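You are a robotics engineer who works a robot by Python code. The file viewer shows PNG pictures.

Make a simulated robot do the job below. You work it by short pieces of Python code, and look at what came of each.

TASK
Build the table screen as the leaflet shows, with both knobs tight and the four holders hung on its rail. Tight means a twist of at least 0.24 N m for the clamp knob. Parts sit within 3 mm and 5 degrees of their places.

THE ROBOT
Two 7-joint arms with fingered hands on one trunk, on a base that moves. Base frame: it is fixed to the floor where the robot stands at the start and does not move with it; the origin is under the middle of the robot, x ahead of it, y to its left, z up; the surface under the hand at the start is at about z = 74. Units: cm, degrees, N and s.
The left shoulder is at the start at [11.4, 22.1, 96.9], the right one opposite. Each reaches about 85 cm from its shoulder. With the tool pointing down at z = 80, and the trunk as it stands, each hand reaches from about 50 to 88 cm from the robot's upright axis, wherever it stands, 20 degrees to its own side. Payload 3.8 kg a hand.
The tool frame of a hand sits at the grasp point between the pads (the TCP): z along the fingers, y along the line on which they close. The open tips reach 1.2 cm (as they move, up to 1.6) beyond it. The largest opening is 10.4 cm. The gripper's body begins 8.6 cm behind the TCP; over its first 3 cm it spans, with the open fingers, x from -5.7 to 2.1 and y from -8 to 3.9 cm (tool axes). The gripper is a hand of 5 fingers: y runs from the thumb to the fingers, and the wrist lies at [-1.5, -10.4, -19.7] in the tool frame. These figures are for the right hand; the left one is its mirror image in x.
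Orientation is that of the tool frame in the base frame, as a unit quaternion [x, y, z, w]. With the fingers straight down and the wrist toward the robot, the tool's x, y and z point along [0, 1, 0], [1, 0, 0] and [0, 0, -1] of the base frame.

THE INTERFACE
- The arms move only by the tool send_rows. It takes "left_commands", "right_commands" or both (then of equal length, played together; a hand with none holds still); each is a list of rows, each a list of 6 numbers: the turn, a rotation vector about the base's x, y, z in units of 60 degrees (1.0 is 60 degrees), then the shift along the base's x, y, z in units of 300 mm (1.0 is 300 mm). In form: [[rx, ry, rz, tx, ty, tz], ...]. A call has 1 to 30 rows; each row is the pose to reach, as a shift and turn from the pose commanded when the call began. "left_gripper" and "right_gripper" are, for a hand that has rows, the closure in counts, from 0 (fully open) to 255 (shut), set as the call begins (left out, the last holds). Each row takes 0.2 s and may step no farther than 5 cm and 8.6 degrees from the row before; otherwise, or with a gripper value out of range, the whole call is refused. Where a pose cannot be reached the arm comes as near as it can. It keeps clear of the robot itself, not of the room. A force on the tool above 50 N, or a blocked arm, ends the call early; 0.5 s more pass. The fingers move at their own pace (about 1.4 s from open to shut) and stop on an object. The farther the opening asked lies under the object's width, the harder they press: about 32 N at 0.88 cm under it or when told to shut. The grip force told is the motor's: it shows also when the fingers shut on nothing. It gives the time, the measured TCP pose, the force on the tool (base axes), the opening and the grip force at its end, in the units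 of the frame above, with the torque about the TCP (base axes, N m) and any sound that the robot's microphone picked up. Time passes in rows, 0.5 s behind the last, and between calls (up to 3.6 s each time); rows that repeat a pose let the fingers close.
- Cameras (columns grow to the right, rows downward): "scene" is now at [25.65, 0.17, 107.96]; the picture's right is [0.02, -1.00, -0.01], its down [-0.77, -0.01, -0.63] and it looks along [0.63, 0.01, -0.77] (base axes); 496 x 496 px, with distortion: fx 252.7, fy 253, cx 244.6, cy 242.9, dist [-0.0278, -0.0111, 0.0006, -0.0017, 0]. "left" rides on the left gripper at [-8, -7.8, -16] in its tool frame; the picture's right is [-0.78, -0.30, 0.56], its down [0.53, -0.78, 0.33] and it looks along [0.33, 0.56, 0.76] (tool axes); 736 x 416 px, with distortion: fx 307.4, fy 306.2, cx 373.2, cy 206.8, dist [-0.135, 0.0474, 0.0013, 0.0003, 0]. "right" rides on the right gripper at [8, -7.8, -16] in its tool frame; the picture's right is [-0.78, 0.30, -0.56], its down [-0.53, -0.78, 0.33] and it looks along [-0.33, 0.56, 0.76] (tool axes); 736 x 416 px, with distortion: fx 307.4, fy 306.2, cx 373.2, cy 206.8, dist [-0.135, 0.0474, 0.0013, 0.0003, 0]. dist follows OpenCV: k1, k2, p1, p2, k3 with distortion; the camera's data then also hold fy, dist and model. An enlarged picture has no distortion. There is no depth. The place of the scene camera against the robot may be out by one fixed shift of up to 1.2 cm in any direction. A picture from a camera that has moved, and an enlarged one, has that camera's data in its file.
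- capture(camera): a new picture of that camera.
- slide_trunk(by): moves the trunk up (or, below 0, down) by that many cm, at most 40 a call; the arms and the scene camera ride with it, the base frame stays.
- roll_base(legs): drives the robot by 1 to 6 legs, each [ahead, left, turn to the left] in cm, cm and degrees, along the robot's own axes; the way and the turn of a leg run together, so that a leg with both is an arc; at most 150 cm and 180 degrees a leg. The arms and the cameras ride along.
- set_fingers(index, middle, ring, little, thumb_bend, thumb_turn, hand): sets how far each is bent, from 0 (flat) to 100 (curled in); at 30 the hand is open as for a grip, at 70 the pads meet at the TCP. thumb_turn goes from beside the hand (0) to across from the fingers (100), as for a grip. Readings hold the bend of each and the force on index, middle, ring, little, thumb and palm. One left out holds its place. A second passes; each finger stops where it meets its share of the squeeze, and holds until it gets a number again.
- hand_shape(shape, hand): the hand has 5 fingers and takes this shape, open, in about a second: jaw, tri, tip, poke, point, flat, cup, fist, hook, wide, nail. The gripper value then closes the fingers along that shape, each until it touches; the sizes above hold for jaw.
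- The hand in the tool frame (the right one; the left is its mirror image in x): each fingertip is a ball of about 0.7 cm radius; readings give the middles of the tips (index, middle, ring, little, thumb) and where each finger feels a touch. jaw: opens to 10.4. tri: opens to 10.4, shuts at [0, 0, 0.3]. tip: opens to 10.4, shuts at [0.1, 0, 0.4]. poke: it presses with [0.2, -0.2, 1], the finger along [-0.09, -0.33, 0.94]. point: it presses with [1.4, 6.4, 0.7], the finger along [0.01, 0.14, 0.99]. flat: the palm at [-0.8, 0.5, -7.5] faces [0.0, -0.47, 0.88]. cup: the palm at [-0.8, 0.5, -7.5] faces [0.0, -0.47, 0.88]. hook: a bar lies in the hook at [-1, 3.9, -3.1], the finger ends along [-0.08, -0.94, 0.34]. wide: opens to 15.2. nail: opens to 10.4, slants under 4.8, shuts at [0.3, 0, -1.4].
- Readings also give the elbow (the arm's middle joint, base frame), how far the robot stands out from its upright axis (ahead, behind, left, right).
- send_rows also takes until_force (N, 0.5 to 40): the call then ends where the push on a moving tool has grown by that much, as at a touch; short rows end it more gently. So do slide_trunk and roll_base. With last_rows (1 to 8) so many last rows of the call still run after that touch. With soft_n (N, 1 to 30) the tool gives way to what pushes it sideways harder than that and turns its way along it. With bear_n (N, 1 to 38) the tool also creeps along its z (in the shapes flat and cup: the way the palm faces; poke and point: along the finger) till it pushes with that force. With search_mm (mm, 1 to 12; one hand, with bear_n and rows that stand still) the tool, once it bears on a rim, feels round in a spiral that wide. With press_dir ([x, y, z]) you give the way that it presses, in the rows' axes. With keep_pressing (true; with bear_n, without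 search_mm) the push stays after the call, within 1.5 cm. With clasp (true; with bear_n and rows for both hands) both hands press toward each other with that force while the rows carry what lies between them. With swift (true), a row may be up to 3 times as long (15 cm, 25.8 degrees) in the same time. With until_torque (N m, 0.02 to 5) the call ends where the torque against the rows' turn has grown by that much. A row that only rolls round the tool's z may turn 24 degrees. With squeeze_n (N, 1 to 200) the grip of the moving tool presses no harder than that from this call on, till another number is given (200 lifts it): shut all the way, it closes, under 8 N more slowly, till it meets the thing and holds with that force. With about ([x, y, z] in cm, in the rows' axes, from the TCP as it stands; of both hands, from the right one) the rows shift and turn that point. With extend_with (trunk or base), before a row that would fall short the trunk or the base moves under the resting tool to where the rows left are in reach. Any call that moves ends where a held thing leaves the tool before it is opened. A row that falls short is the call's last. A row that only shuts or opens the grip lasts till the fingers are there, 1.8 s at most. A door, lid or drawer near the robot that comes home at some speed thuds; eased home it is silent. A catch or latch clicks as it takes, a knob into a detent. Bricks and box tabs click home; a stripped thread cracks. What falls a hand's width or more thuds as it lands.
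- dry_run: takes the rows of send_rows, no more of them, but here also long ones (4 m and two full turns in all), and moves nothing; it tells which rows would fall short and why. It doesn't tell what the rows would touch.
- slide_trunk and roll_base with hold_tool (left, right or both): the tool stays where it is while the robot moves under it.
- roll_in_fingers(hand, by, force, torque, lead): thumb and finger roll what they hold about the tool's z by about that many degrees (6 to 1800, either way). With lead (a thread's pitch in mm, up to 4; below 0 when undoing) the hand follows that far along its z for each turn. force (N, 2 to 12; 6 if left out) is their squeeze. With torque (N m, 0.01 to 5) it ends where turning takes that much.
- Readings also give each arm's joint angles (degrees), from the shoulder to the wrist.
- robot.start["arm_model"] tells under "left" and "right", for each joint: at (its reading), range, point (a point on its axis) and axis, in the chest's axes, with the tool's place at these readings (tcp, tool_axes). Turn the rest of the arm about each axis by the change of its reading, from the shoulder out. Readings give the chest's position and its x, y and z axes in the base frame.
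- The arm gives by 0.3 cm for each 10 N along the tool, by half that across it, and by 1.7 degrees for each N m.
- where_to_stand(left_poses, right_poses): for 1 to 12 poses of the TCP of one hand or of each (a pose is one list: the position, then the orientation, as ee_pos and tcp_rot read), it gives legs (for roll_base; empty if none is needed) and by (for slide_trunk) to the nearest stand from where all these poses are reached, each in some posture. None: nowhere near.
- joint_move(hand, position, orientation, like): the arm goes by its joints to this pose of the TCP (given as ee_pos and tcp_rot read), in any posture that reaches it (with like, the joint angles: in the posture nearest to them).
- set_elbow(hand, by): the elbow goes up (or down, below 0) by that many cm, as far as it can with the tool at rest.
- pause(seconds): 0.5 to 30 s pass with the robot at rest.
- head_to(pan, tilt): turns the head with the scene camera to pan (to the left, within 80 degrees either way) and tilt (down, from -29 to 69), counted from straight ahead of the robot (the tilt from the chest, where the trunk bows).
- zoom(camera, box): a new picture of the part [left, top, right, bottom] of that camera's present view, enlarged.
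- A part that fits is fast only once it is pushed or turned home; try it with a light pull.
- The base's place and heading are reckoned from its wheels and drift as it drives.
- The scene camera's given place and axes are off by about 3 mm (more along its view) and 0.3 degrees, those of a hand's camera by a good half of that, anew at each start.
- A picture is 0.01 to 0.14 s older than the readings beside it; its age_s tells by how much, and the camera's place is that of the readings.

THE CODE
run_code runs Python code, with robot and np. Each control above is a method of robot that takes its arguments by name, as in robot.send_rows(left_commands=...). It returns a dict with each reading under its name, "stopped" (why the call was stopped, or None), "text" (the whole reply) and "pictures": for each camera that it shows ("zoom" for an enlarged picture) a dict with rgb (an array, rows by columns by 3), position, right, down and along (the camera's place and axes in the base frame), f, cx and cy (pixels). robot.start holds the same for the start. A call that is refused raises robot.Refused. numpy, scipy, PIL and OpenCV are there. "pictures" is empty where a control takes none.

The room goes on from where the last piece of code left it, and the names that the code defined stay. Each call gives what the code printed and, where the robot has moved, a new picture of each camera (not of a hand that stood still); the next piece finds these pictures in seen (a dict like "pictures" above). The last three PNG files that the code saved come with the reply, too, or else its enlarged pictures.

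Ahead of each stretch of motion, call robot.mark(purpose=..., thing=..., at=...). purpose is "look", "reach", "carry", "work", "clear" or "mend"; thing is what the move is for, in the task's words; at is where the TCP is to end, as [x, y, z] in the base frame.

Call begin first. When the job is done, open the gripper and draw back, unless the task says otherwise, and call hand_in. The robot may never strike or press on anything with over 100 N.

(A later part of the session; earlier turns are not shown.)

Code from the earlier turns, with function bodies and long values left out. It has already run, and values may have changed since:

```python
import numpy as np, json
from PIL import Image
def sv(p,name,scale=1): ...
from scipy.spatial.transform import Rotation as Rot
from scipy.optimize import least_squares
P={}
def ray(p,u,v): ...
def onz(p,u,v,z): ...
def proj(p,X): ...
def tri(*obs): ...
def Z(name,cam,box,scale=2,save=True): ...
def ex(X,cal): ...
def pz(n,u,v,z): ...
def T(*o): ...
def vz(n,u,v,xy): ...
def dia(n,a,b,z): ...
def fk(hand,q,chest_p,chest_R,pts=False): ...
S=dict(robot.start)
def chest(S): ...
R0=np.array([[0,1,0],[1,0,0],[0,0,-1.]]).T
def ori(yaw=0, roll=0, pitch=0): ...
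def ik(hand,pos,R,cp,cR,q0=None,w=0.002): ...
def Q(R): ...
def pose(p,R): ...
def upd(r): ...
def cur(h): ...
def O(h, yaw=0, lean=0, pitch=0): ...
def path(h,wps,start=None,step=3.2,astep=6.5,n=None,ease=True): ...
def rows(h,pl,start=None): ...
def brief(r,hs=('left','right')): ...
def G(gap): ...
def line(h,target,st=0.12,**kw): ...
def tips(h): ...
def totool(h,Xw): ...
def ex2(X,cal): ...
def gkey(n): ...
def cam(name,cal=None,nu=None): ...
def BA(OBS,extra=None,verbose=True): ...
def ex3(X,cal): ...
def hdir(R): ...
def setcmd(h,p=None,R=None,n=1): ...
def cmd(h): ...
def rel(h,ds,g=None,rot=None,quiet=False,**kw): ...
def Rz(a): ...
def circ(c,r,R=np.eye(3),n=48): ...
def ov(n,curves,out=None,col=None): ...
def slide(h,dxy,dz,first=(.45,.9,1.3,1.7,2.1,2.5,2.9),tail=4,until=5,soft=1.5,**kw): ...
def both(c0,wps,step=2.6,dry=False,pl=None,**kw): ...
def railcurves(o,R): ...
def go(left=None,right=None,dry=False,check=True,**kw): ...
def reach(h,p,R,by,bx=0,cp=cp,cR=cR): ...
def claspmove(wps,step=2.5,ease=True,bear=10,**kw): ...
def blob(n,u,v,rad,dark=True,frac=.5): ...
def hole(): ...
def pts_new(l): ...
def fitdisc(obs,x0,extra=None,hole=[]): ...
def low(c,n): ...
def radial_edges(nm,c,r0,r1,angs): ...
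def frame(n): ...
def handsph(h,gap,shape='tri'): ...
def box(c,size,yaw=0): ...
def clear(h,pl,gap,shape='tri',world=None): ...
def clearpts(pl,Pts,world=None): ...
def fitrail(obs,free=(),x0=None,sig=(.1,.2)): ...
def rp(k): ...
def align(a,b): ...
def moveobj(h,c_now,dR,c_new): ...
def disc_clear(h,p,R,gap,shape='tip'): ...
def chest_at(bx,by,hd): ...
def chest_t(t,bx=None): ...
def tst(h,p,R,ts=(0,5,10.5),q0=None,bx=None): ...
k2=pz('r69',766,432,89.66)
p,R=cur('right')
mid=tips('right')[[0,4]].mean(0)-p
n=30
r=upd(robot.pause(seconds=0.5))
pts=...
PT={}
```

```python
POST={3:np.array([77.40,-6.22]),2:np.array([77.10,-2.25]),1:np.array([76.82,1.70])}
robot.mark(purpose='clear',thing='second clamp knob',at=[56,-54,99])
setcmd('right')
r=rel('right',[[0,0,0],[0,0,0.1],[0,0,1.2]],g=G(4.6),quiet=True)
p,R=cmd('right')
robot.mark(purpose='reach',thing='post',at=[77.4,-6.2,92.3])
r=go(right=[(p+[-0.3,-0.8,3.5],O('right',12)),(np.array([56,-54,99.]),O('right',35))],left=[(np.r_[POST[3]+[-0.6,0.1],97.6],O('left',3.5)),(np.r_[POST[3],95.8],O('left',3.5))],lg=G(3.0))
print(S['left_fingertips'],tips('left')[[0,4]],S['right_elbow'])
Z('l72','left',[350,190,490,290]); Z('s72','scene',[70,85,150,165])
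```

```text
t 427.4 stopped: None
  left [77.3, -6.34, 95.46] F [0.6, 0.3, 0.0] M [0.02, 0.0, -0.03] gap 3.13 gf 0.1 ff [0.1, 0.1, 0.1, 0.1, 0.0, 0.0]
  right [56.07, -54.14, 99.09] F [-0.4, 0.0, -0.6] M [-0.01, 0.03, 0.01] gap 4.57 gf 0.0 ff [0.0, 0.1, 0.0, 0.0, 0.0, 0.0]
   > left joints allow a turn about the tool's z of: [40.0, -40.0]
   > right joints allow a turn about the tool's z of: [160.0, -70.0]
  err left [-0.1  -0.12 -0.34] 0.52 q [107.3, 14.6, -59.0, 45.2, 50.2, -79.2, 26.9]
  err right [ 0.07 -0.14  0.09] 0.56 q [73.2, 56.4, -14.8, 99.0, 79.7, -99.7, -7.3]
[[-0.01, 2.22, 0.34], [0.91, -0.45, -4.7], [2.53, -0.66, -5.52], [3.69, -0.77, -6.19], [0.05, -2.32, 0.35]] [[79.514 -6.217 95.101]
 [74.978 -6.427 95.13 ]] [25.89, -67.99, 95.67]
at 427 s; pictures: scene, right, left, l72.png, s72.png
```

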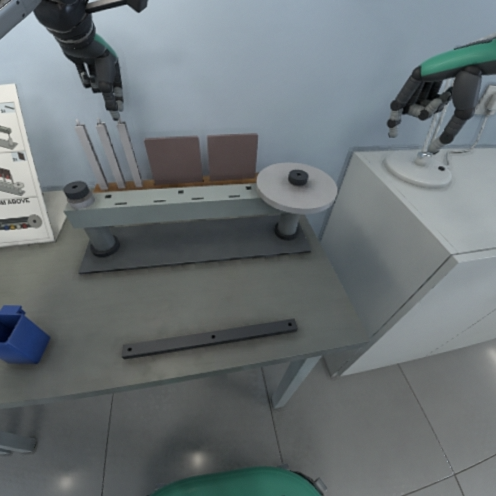

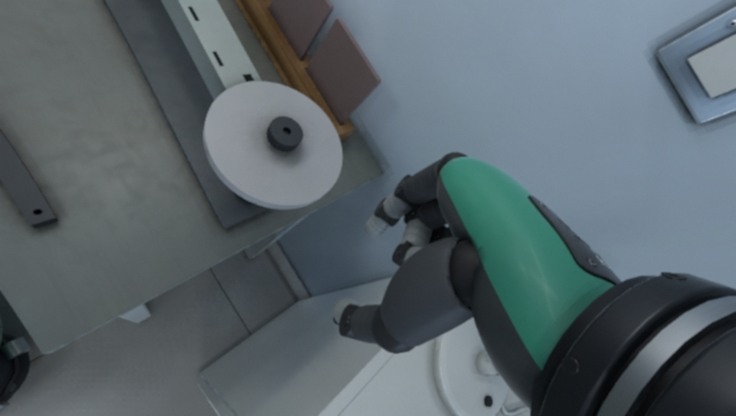

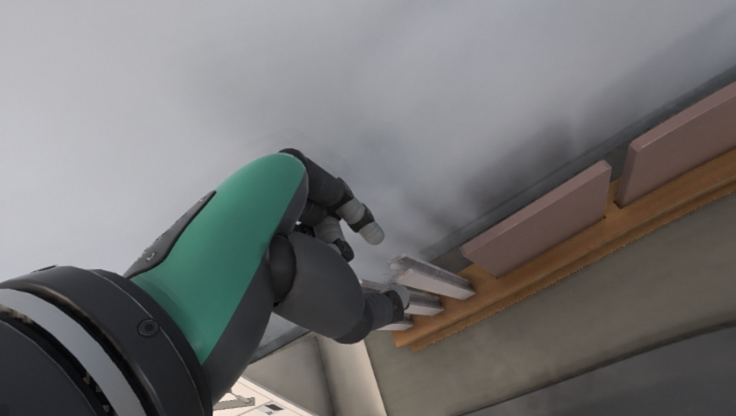

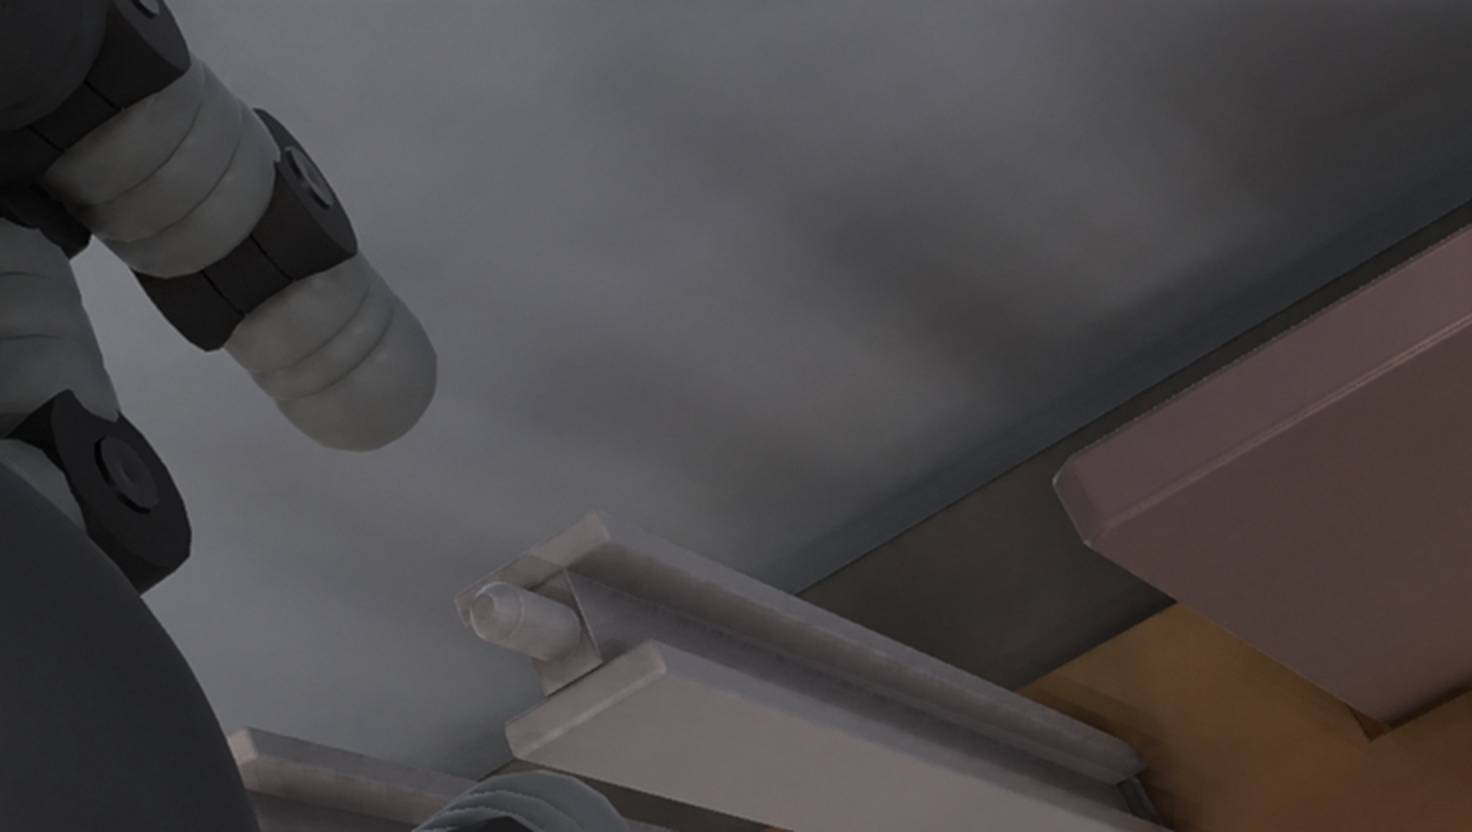

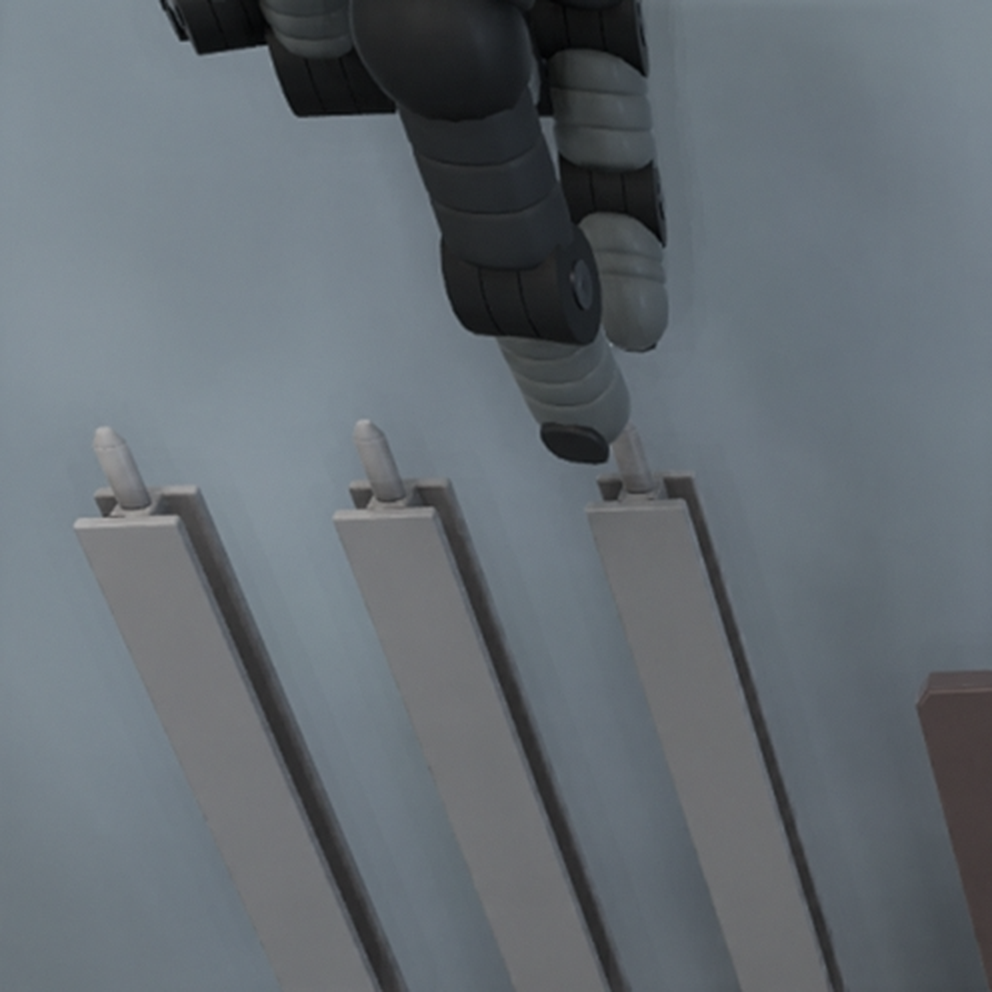

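```python
a=T(('l72',515,759),('s72',585,513)); b=T(('l72',665,671),('s72',687,508)); c=T(('l72',596,513),('s72',694,474)); print(a,b,c)
ctr=(a[0]+c[0])/2; print('centre',ctr,pz('l72',485,606,94.1))
p,R=cur('left'); tgt=np.r_[ctr[:2],92.25]-R@np.array([-0.05,-0.05,0]); d=tgt-p; print(d)
r=rel('left',[d*s for s in (.2,.5,.75,.92,1)],until_force=4)
Z('l73','left',[330,190,470,290],save=False)
print(totool('left',pz('l73',*proj(cam('l73'),[np.r_[ctr[:2],94.1]])[0],94.1)))
ov('l73',[circ(np.r_[ctr[:2],94.1],.12)])
Z('s73','scene',[70,85,150,165])
```

```text
(array([76.874, -5.347, 92.724]), [0.0, 0.0]) (array([76.973, -6.979, 92.765]), [0.02, 0.02]) (array([78.549, -6.799, 92.713]), [0.01, 0.01])
centre [77.711 -6.073 92.719] [77.669 -6.181 94.1  ]
[ 0.458  0.32  -3.21 ]
t 429.2 stopped: None
  left [77.9, -5.88, 92.28] F [-0.3, 0.0, 0.1] M [0.02, 0.04, -0.01] gap 3.13 gf 0.2 ff [0.0, 0.0, 0.1, 0.0, 0.0, 0.0]
   > left joints allow a turn about the tool's z of: [40.0, -40.0]
[-0.178 -0.213 -1.819]
at 429 s; pictures: scene, left, l73_o.png, s73.png
```

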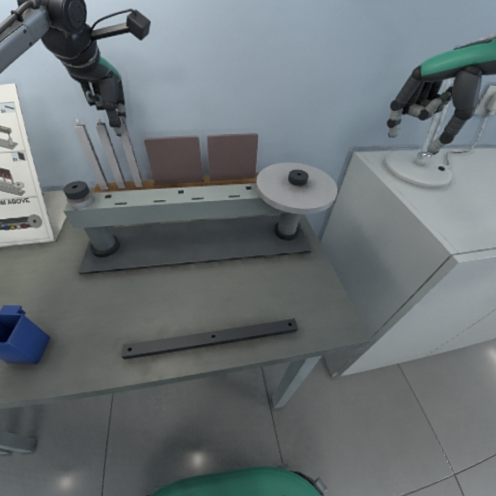

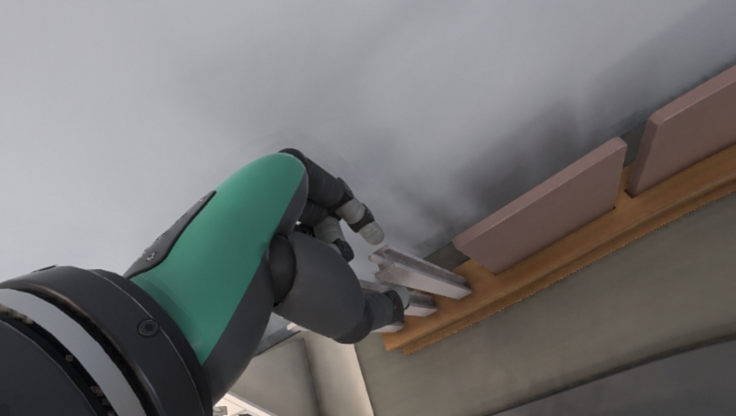

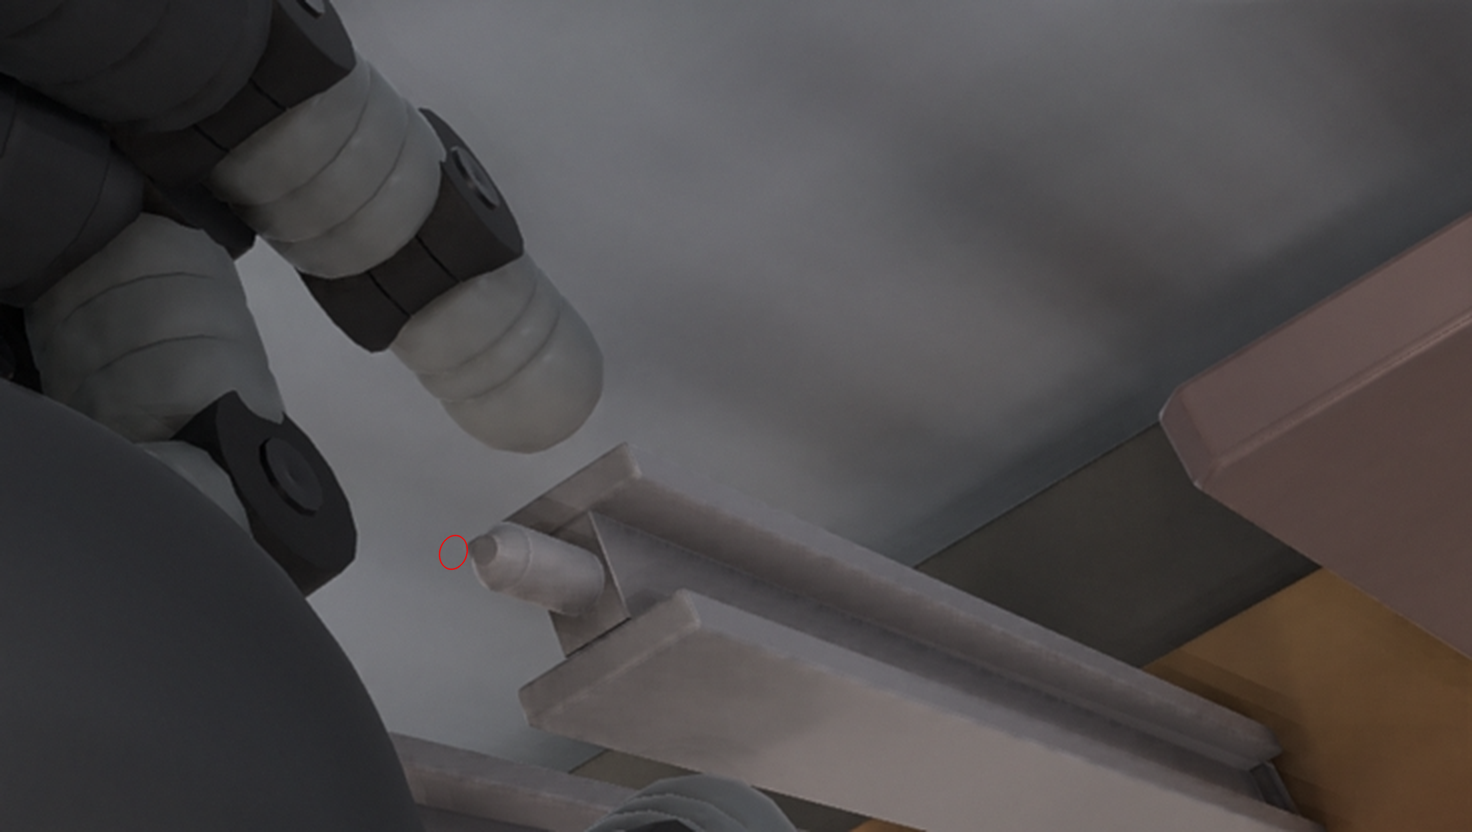

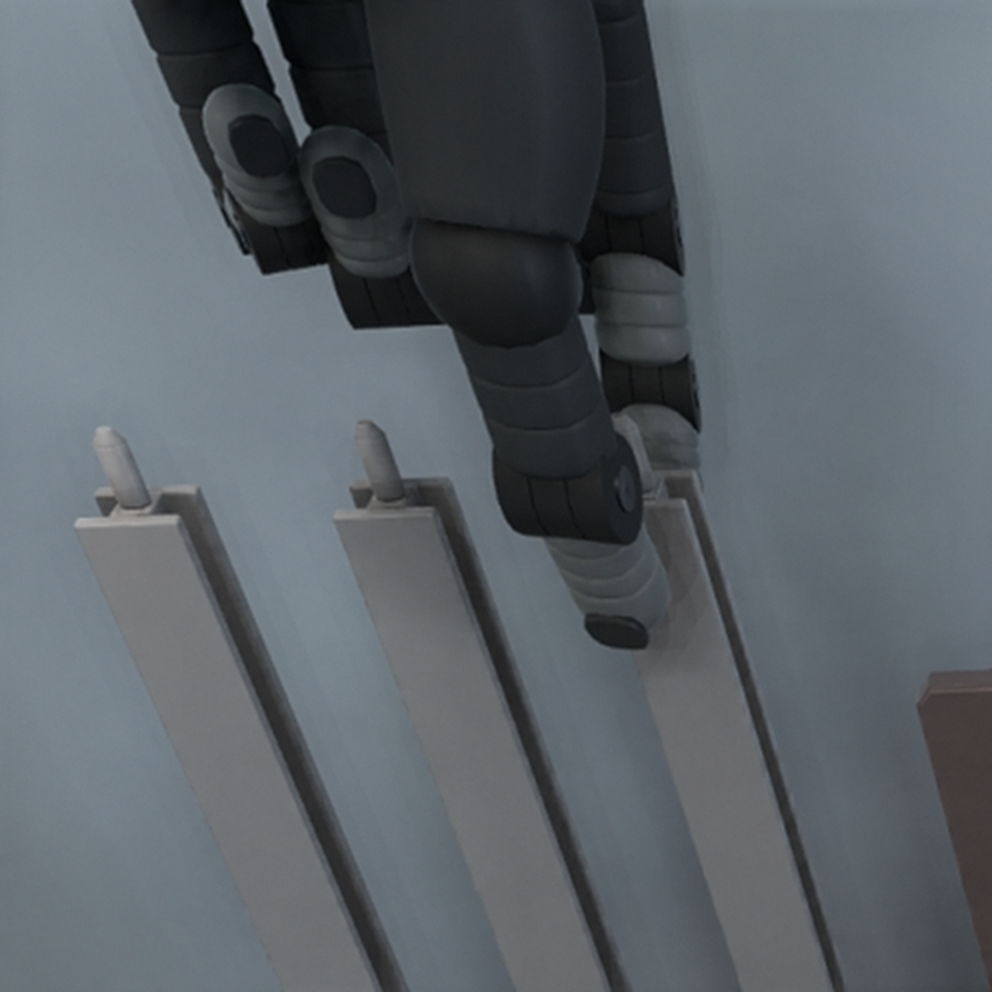

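```python
def ballc(n,c,r=.72):
    cm=cam(n); d=c-cm['position']; d/=np.linalg.norm(d); a=np.cross(d,[0,0,1]); a/=np.linalg.norm(a); b=np.cross(d,a)
    t=np.linspace(0,2*np.pi,40); return c+r*(np.outer(np.cos(t),a)+np.outer(np.sin(t),b))
def postc(c,R=np.eye(3),w=.775,L=14.86,ten=2.0):
    sq=lambda w,z:np.array([[-w,w,z],[-w,-w,z],[w,-w,z],[w,w,z],[-w,w,z]])
    cs=[sq(w,0),sq(w,-L),np.array([[-w,w,0],[-w,w,-L]]),np.array([[-w,-w,0],[-w,-w,-L]]),np.array([[w,-w,0],[w,-w,-L]]),np.array([[0,0,0],[0,0,1.22]])]
    return [np.array(c)+x@R.T for x in cs]
PM={'FLt':(-.775,.775,0),'FRt':(-.775,-.775,0),'BRt':(.775,-.775,0),'BLt':(.775,.775,0),'tip':(0,0,1.22),'FLb':(-.775,.775,-14.86),'FRb':(-.775,-.775,-14.86),'BRb':(.775,-.775,-14.86)}
def fitpost(obs,x0,free_tilt=False):
    def RR(x): return Rot.from_rotvec(np.radians([x[4],x[5],0])).as_matrix()@Rz(x[3])
    def res(x):
        o=[proj(cam(n),[x[:3]+RR(x)@np.array(PM[k] if isinstance(k,str) else k)])[0]-np.array(uv) for n,k,uv in obs]
        return np.r_[np.ravel(o),(x[3]-x0[3])*.3,x[4:6]*(0.01 if free_tilt else 100)]
    s=least_squares(res,np.array(x0,float)); return s.x,s.fun[:-3].round(1)
x,e=fitpost([('l73','FLt',(530,727)),('l73','FRt',(699,627)),('l73','BRt',(628,443)),('l73','tip',(484,550)),('l73','BRb',(1275,730))],[77.5,-6.2,92.88,3.5,0,0])
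print(x,e,totool('left',x[:3]))
t=tips('left'); ov('s73',[ballc('s73',t[0]),ballc('s73',t[4])]+postc(np.r_[POST[3],92.88],Rz(3.5))); ov('l73',[ballc('l73',t[0]),ballc('l73',t[4])]+postc(x[:3],Rz(x[3])))
print(cmd('left')[0])
```

```text
[77.555 -6.376 92.97   3.36   0.001  0.005] [-1.   0.8  0.4  0.7 -0.3 -1.1  0.9  0.8 -0.2 -2.1] [-0.473 -0.379 -0.688]
[77.808 -5.96  92.42 ]
at 429 s; pictures: s73_o.png, l73_o.png
```

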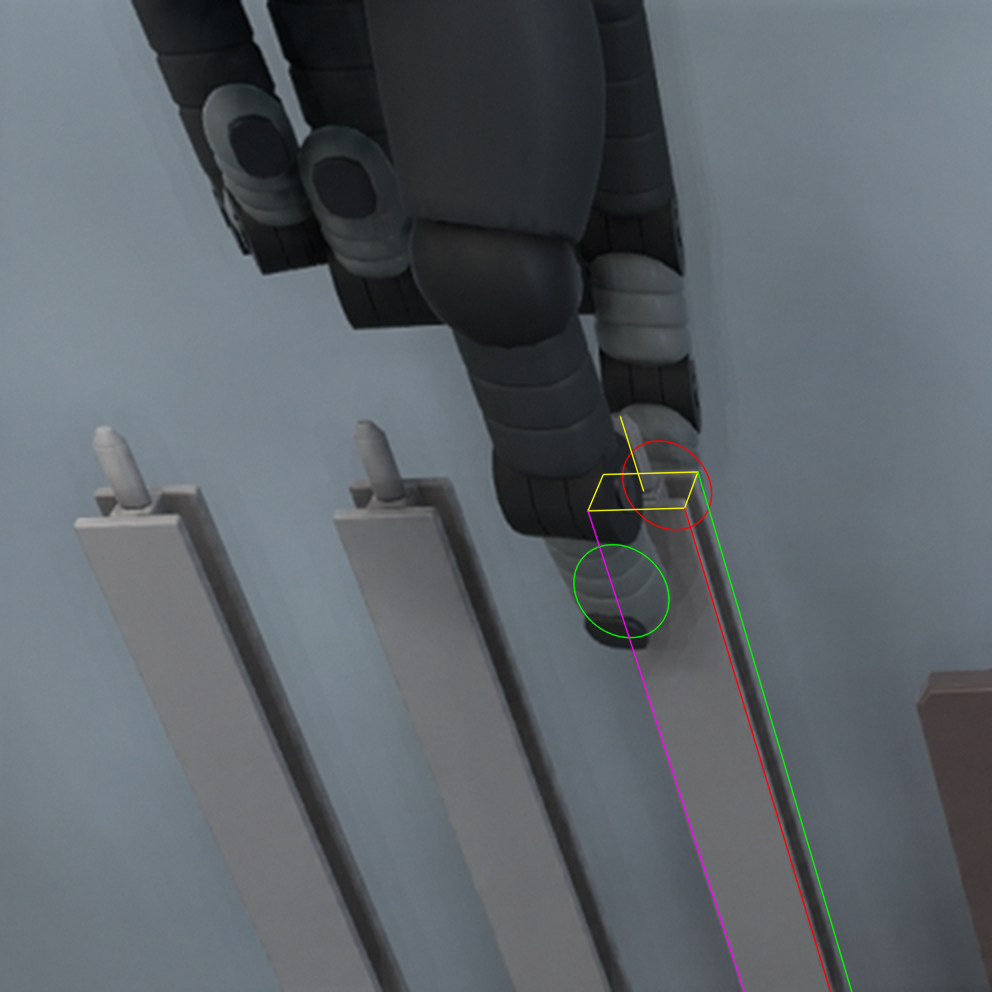

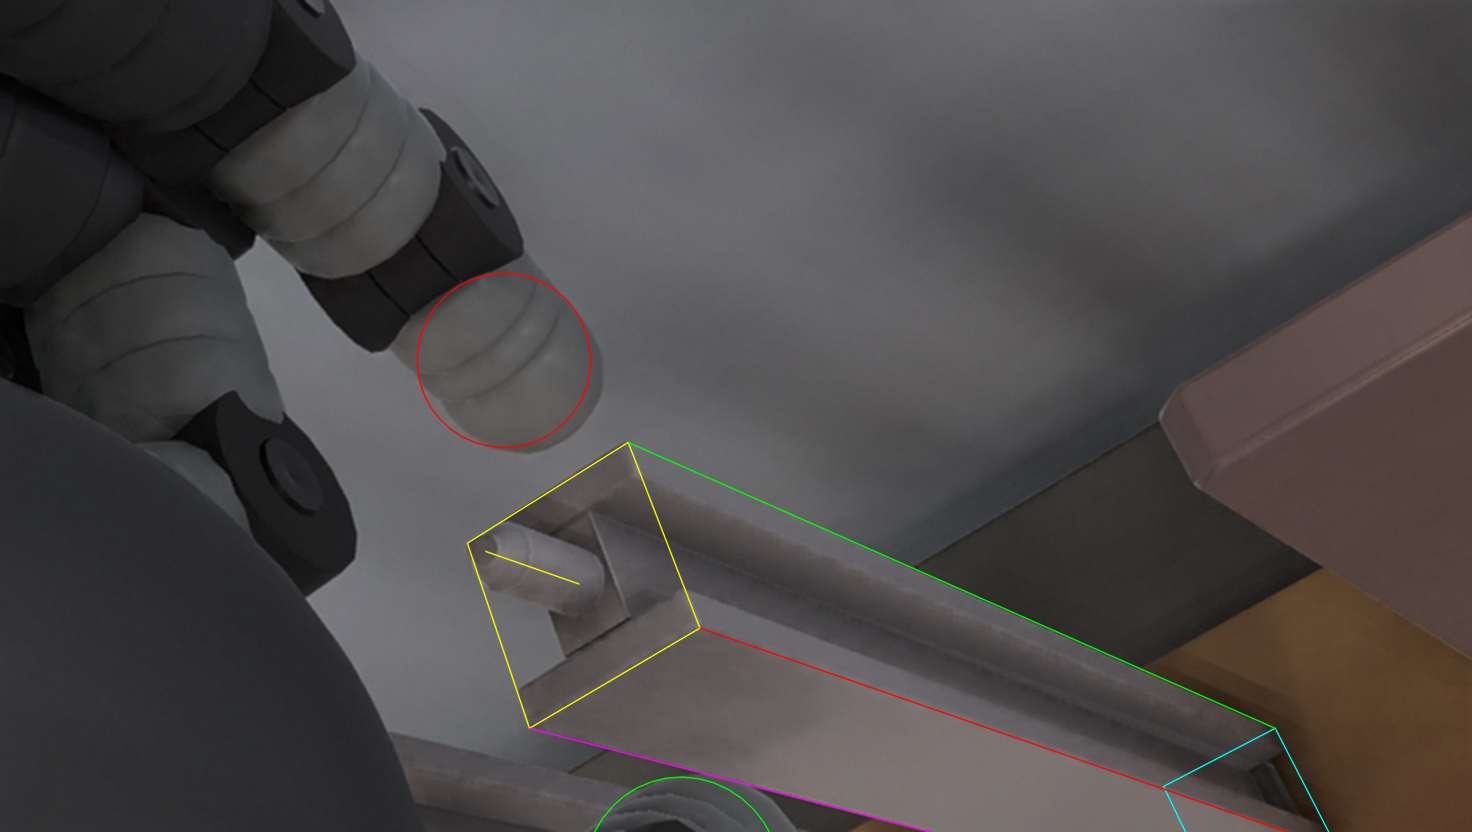

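```python
r=rel('left',[[-0.2,-0.22,-0.05],[-0.33,-0.36,-0.1]],quiet=True)
r=rel('left',[[0,0,0]]*2,g=255,squeeze_n=14)
print(S['left_fingertips'])
Z('l74','left',[330,190,470,290],save=False); Z('s74','scene',[70,85,150,165],save=False)
robot.mark(purpose='carry',thing='post',at=[62.25,-30.65,101.0])
r=rel('left',[[0,0,z] for z in (.3,.8,1.5,2.3,3.1,3.9,4.6)],until_force=12)
Z('l75','left',[350,220,510,320]); Z('s75','scene',[70,70,190,200])
```

```text
t 431.6 stopped: None
  left [77.41, -6.37, 92.22] F [-0.5, -0.2, -0.1] M [0.02, -0.02, 0.01] gap 1.4 gf 13.8 ff [12.5, 0.0, 0.0, 0.0, 12.4, 0.0]
   > left_mean force: [0.08, -0.08, 0.07]
   > left_touch: [[-0.12, 0.61, 0.39], -, -, -, [-0.03, -0.98, 0.2]]
   > right_mean force: [-0.21, 0.03, -0.07]
   > left joints allow a turn about the tool's z of: [40.0, -40.0]
[[-0.08, 0.99, 0.3], [0.91, -0.36, -5.08], [2.5, -0.79, -5.92], [3.64, -0.8, -6.52], [0.0, -1.51, 0.21]]
t 433.9 stopped: None
  left [77.41, -6.33, 96.89] F [0.5, 0.3, 0.5] M [-0.02, 0.0, -0.03] gap 1.3 gf 13.6 ff [12.6, 0.1, 0.0, 0.0, 12.7, 0.0]
   > left_touch: [[-0.17, 0.61, 0.42], -, -, -, [-0.03, -0.96, 0.21]]
   > left joints allow a turn about the tool's z of: [30.0, -30.0]
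at 434 s; pictures: scene, left, l75.png, s75.png
```

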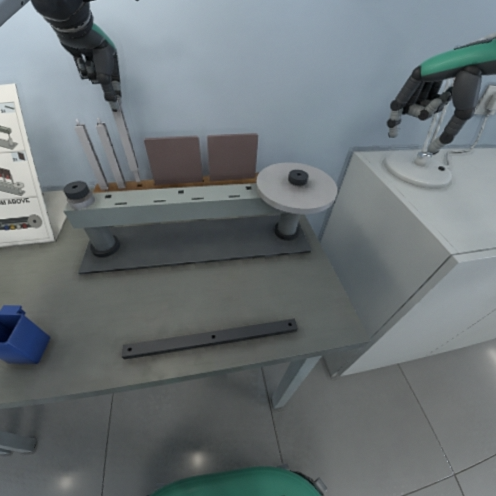

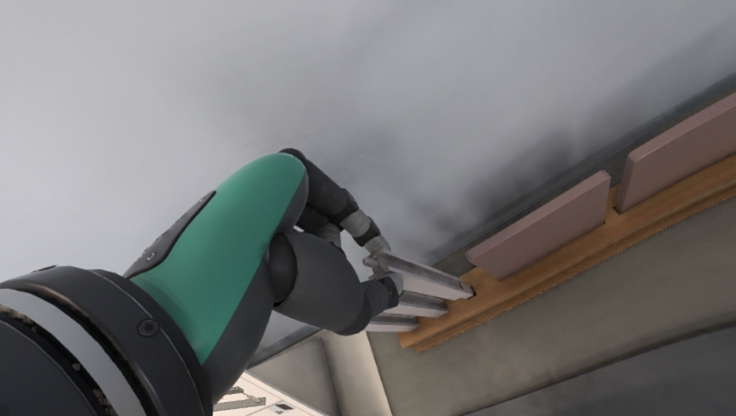

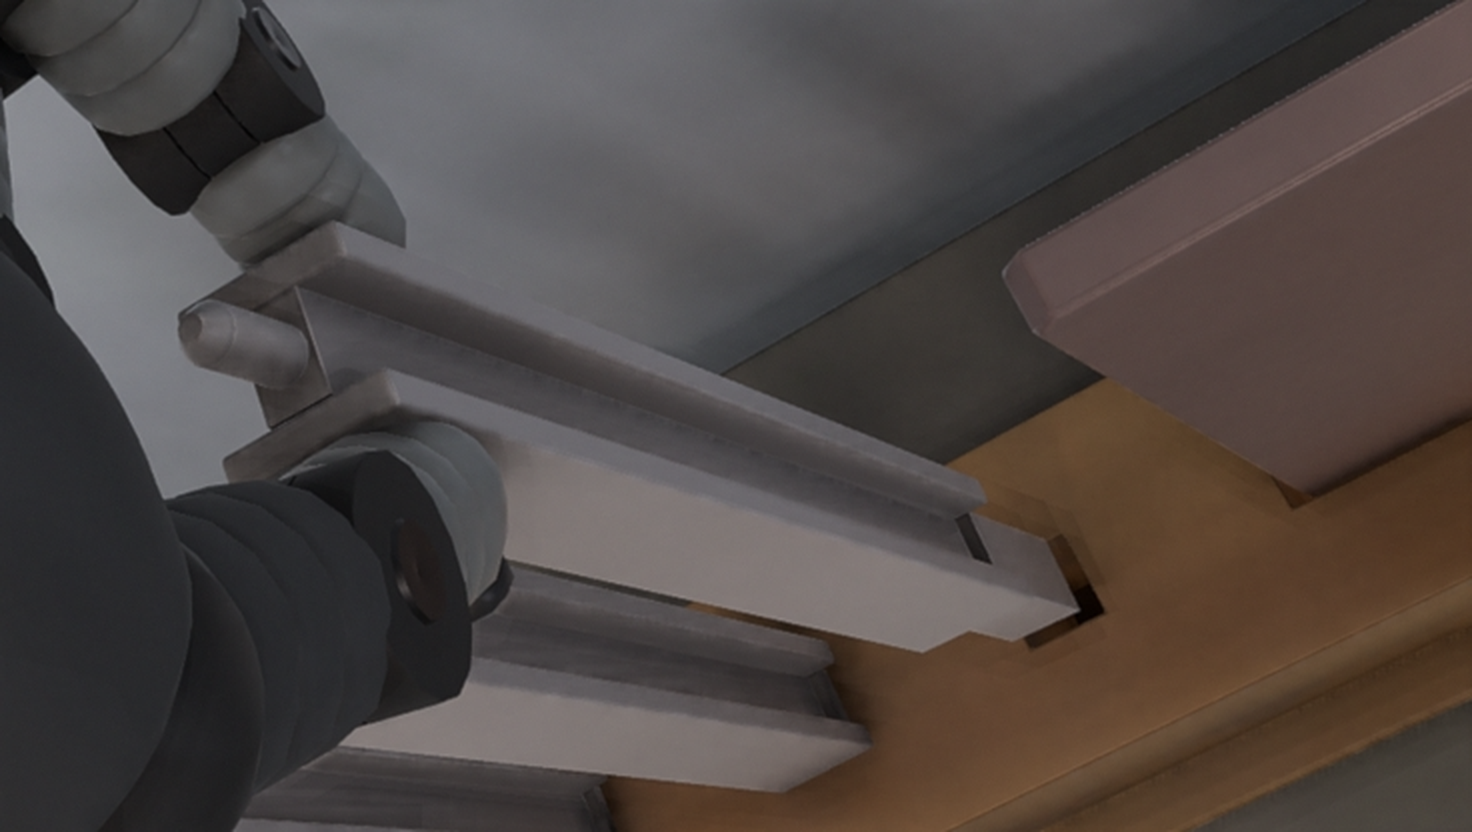

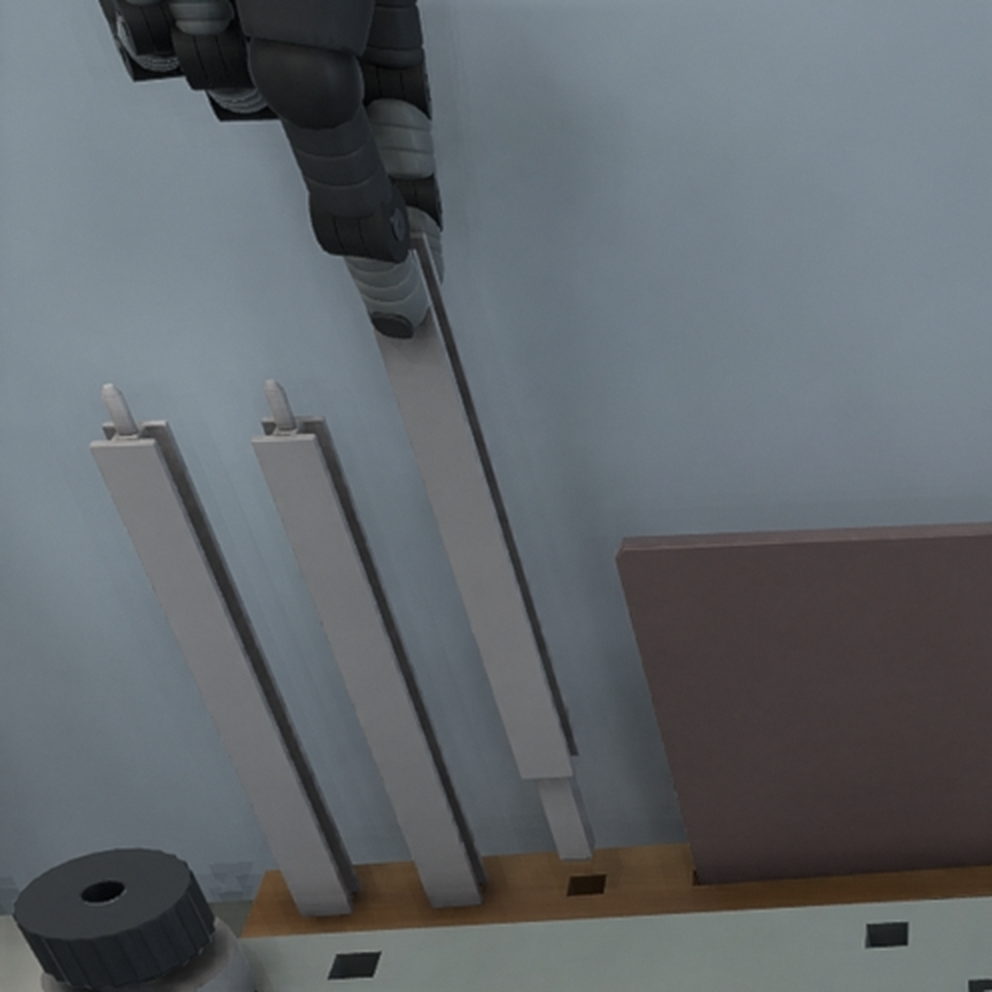

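```python
for k,a,b in (('tFR',(1080,610),(590,858)),('tFL',(1015,641),(562,859)),('tBR',(1048,541),(594,847)),('FLb',(921,652),(523,778)),('BRb',(986,500),(577,753)),('FRt',(398,404),(416,251)),('BRt',(334,222),(425,235))):
    X_,e=T(('l75',)+a,('s75',)+b); print(k,X_.round(2),e,totool('left',X_).round(2))
Z('s75h','scene',[95,160,175,215]); Z('s75i','scene',[175,160,265,215])
```

```text
tFR [76.81 -6.8  79.39] [0.04, 0.04] [-0.46 -0.5  17.5 ]
tFL [76.77 -5.89 79.41] [0.0, 0.0] [ 0.45 -0.49 17.48]
tBR [77.82 -6.72 79.16] [0.05, 0.05] [-0.44  0.51 17.73]
FLb [76.46 -5.59 82.56] [0.01, 0.01] [ 0.77 -0.81 14.34]
BRb [77.78 -7.06 82.62] [0.04, 0.04] [-0.77  0.43 14.27]
FRt [76.4  -7.16 97.5 ] [0.0, 0.0] [-0.77 -1.06 -0.6 ]
BRt [78.01 -7.01 97.37] [0.02, 0.02] [-0.72  0.55 -0.49]
at 434 s; pictures: s75h.png, s75i.png
```

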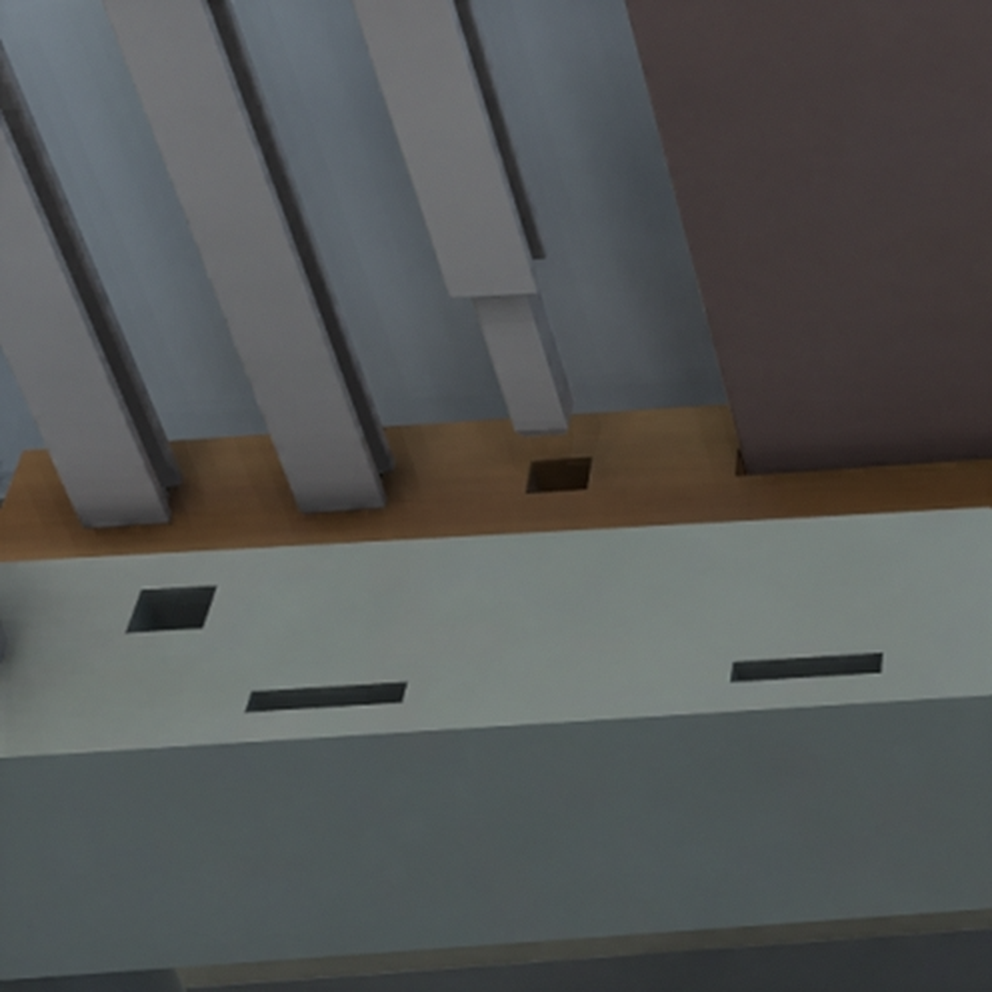

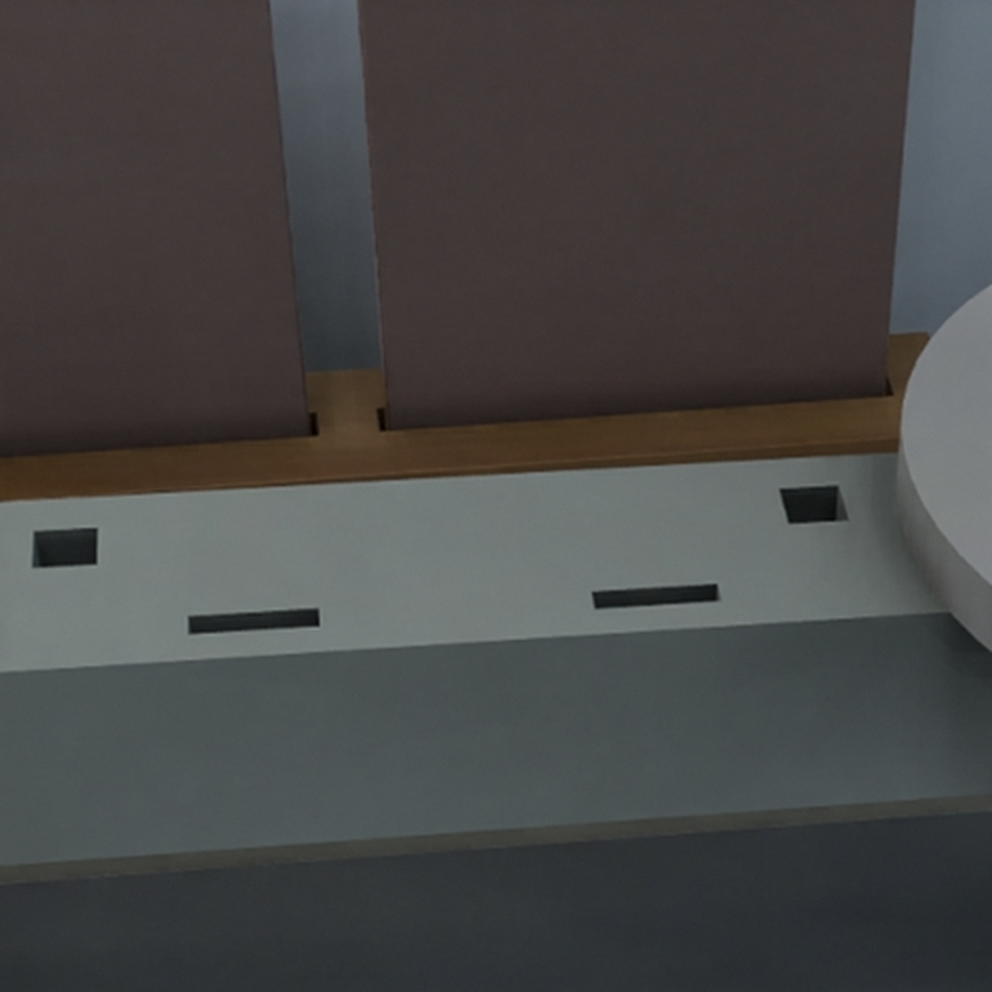

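```python
SQ={}
for k,n,cs in ((3,'s75i',[(780,489),(838,486),(848,520),(788,523)]),(2,'s75i',[(34,531),(97,528),(97,564),(33,567)]),(1,'s75h',[(141,589),(216,586),(203,629),(127,632)])):
    c=np.array([pz(n,u,v,86.67) for u,v in cs]); SQ[k]=c.mean(0); print(k,SQ[k],rp('railSq%d'%k),np.linalg.norm(c-np.roll(c,1,0),axis=1))
print(np.degrees(np.arctan2(SQ[3][0]-SQ[1][0],SQ[1][1]-SQ[3][1])))
Rl=O('left',2.4)
wp=[(np.array([75.0,-7.2,101.0]),O('left',3.3)),(np.array([68.5,-17,106.2]),O('left',2.8)),(np.array([63.3,-28,106.2]),Rl),(np.r_[SQ[3][:2],105.0],Rl)]
r=go(left=wp,step=2.6)
Z('l76','left',[400,240,540,330]); Z('s76','scene',[215,140,285,210])
```

```text
3 [ 62.179 -30.645  86.67 ] [ 62.237 -30.64   86.674] [0.997 1.007 1.002 1.027]
2 [ 61.658 -18.19   86.67 ] [ 61.7   -18.181  86.674] [1.003 1.02  1.007 1.021]
1 [61.148 -5.731 86.67 ] [61.161 -5.722 86.674] [1.027 1.028 1.031 1.025]
2.369775663230965
t 437.5 stopped: None
  left [62.19, -30.8, 104.83] F [0.8, 0.9, -1.6] M [0.01, 0.01, -0.01] gap 1.26 gf 14.5 ff [12.6, 0.1, 0.0, 0.1, 12.6, 0.0]
   > left_touch: [[-0.13, 0.61, 0.49], -, -, -, [0.02, -0.98, 0.24]]
   > left joints allow a turn about the tool's z of: [90.0, -40.0]
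  err left [ 0.011 -0.155 -0.17 ] 0.23 q [121.1, -2.5, -68.7, 61.3, 58.9, -98.0, 58.6]
at 438 s; pictures: scene, left, l76.png, s76.png
```

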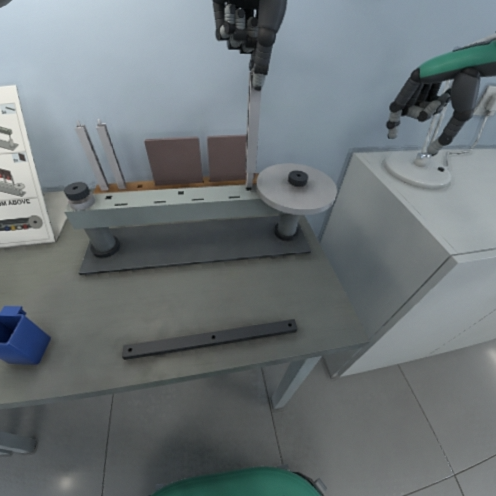

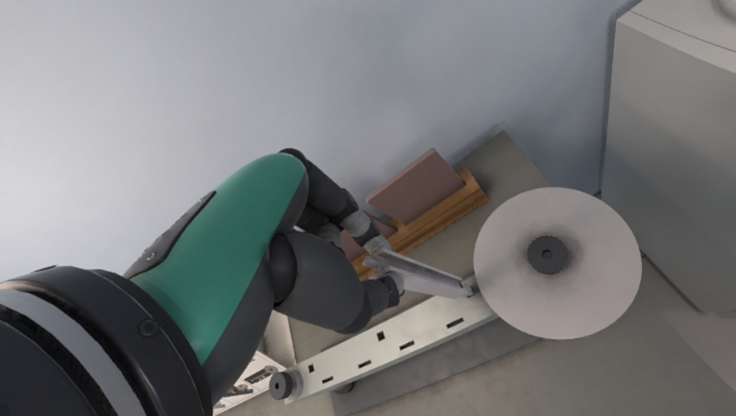

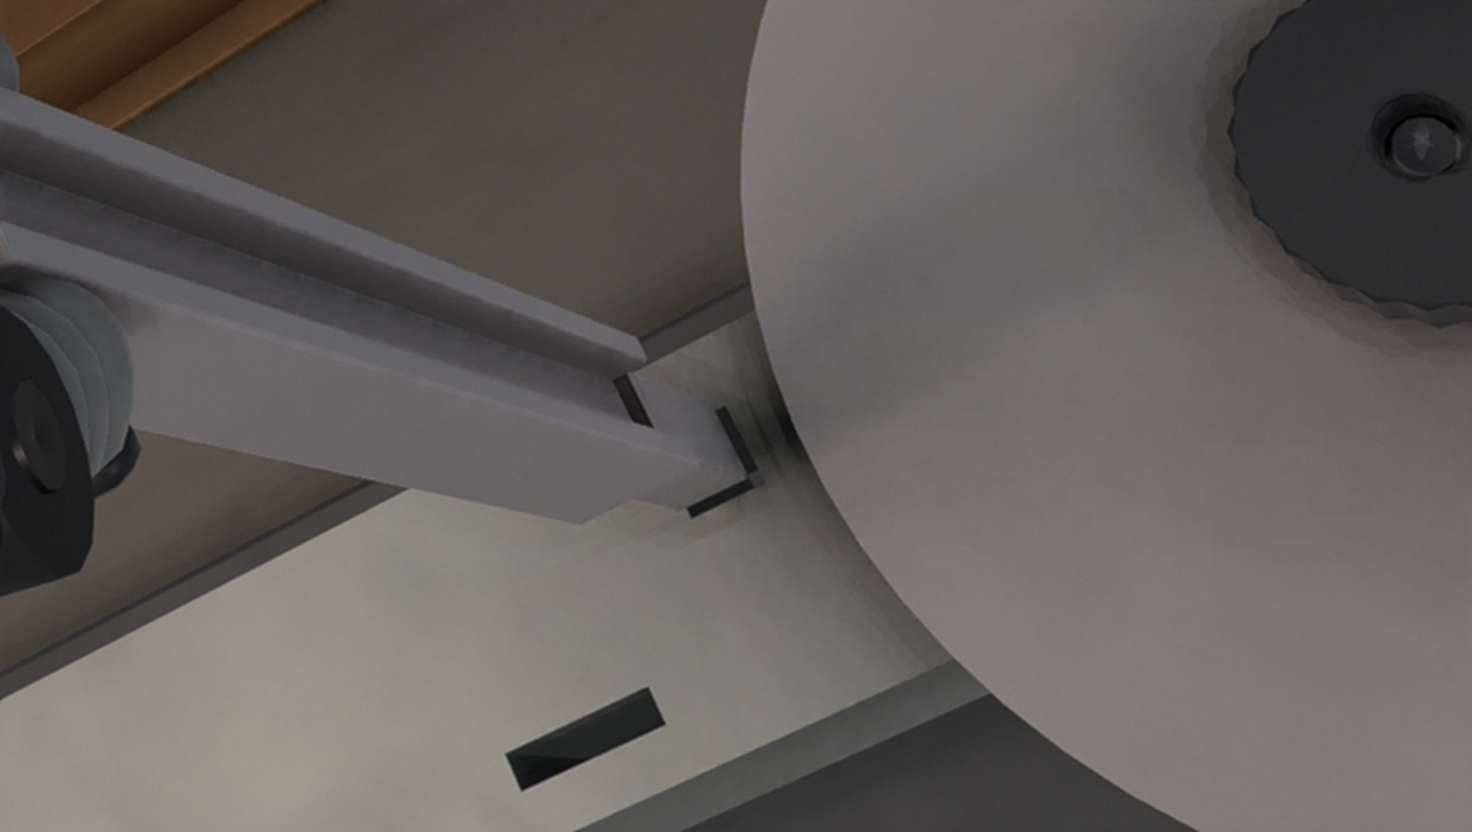

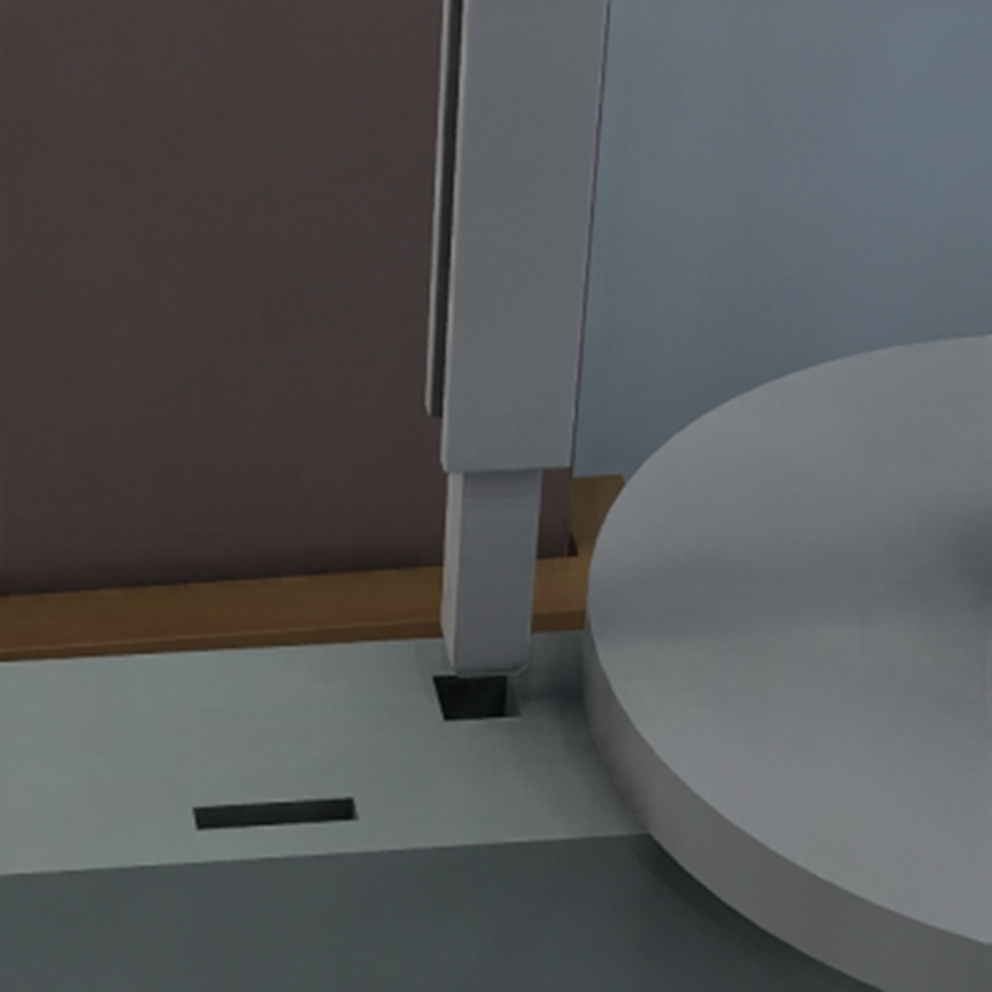

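```python
def offs(nl,ns,part,hole):
    a=np.array([T((nl,)+u,(ns,)+v)[0] for u,v in part]); b=np.array([T((nl,)+u,(ns,)+v)[0] for u,v in hole])
    print('part',a.round(2).tolist(),'\nhole',b.round(2).tolist()); return a,b
a,b=offs('l76','s76',[((681,509),(455,669)),((745,476),(528,667))],[((692,518),(444,721)),((758,483),(521,716))])
print('move',b.mean(0)-a.mean(0)+[0.035,0,0])
print(T(('l76',583,523),('s76',443,469)),T(('l76',646,362),('s76',572,466)))
```

```text
part [[61.75, -30.3, 87.4], [61.79, -31.23, 87.38]] 
hole [[61.76, -30.18, 86.59], [61.8, -31.18, 86.61]]
move [ 0.048  0.087 -0.79 ]
(array([ 61.401, -29.984,  90.547]), [0.06, 0.06]) (array([ 62.77 , -31.556,  89.872]), [0.25, 0.25])
at 438 s; pictures: none, as the robot has not moved
```

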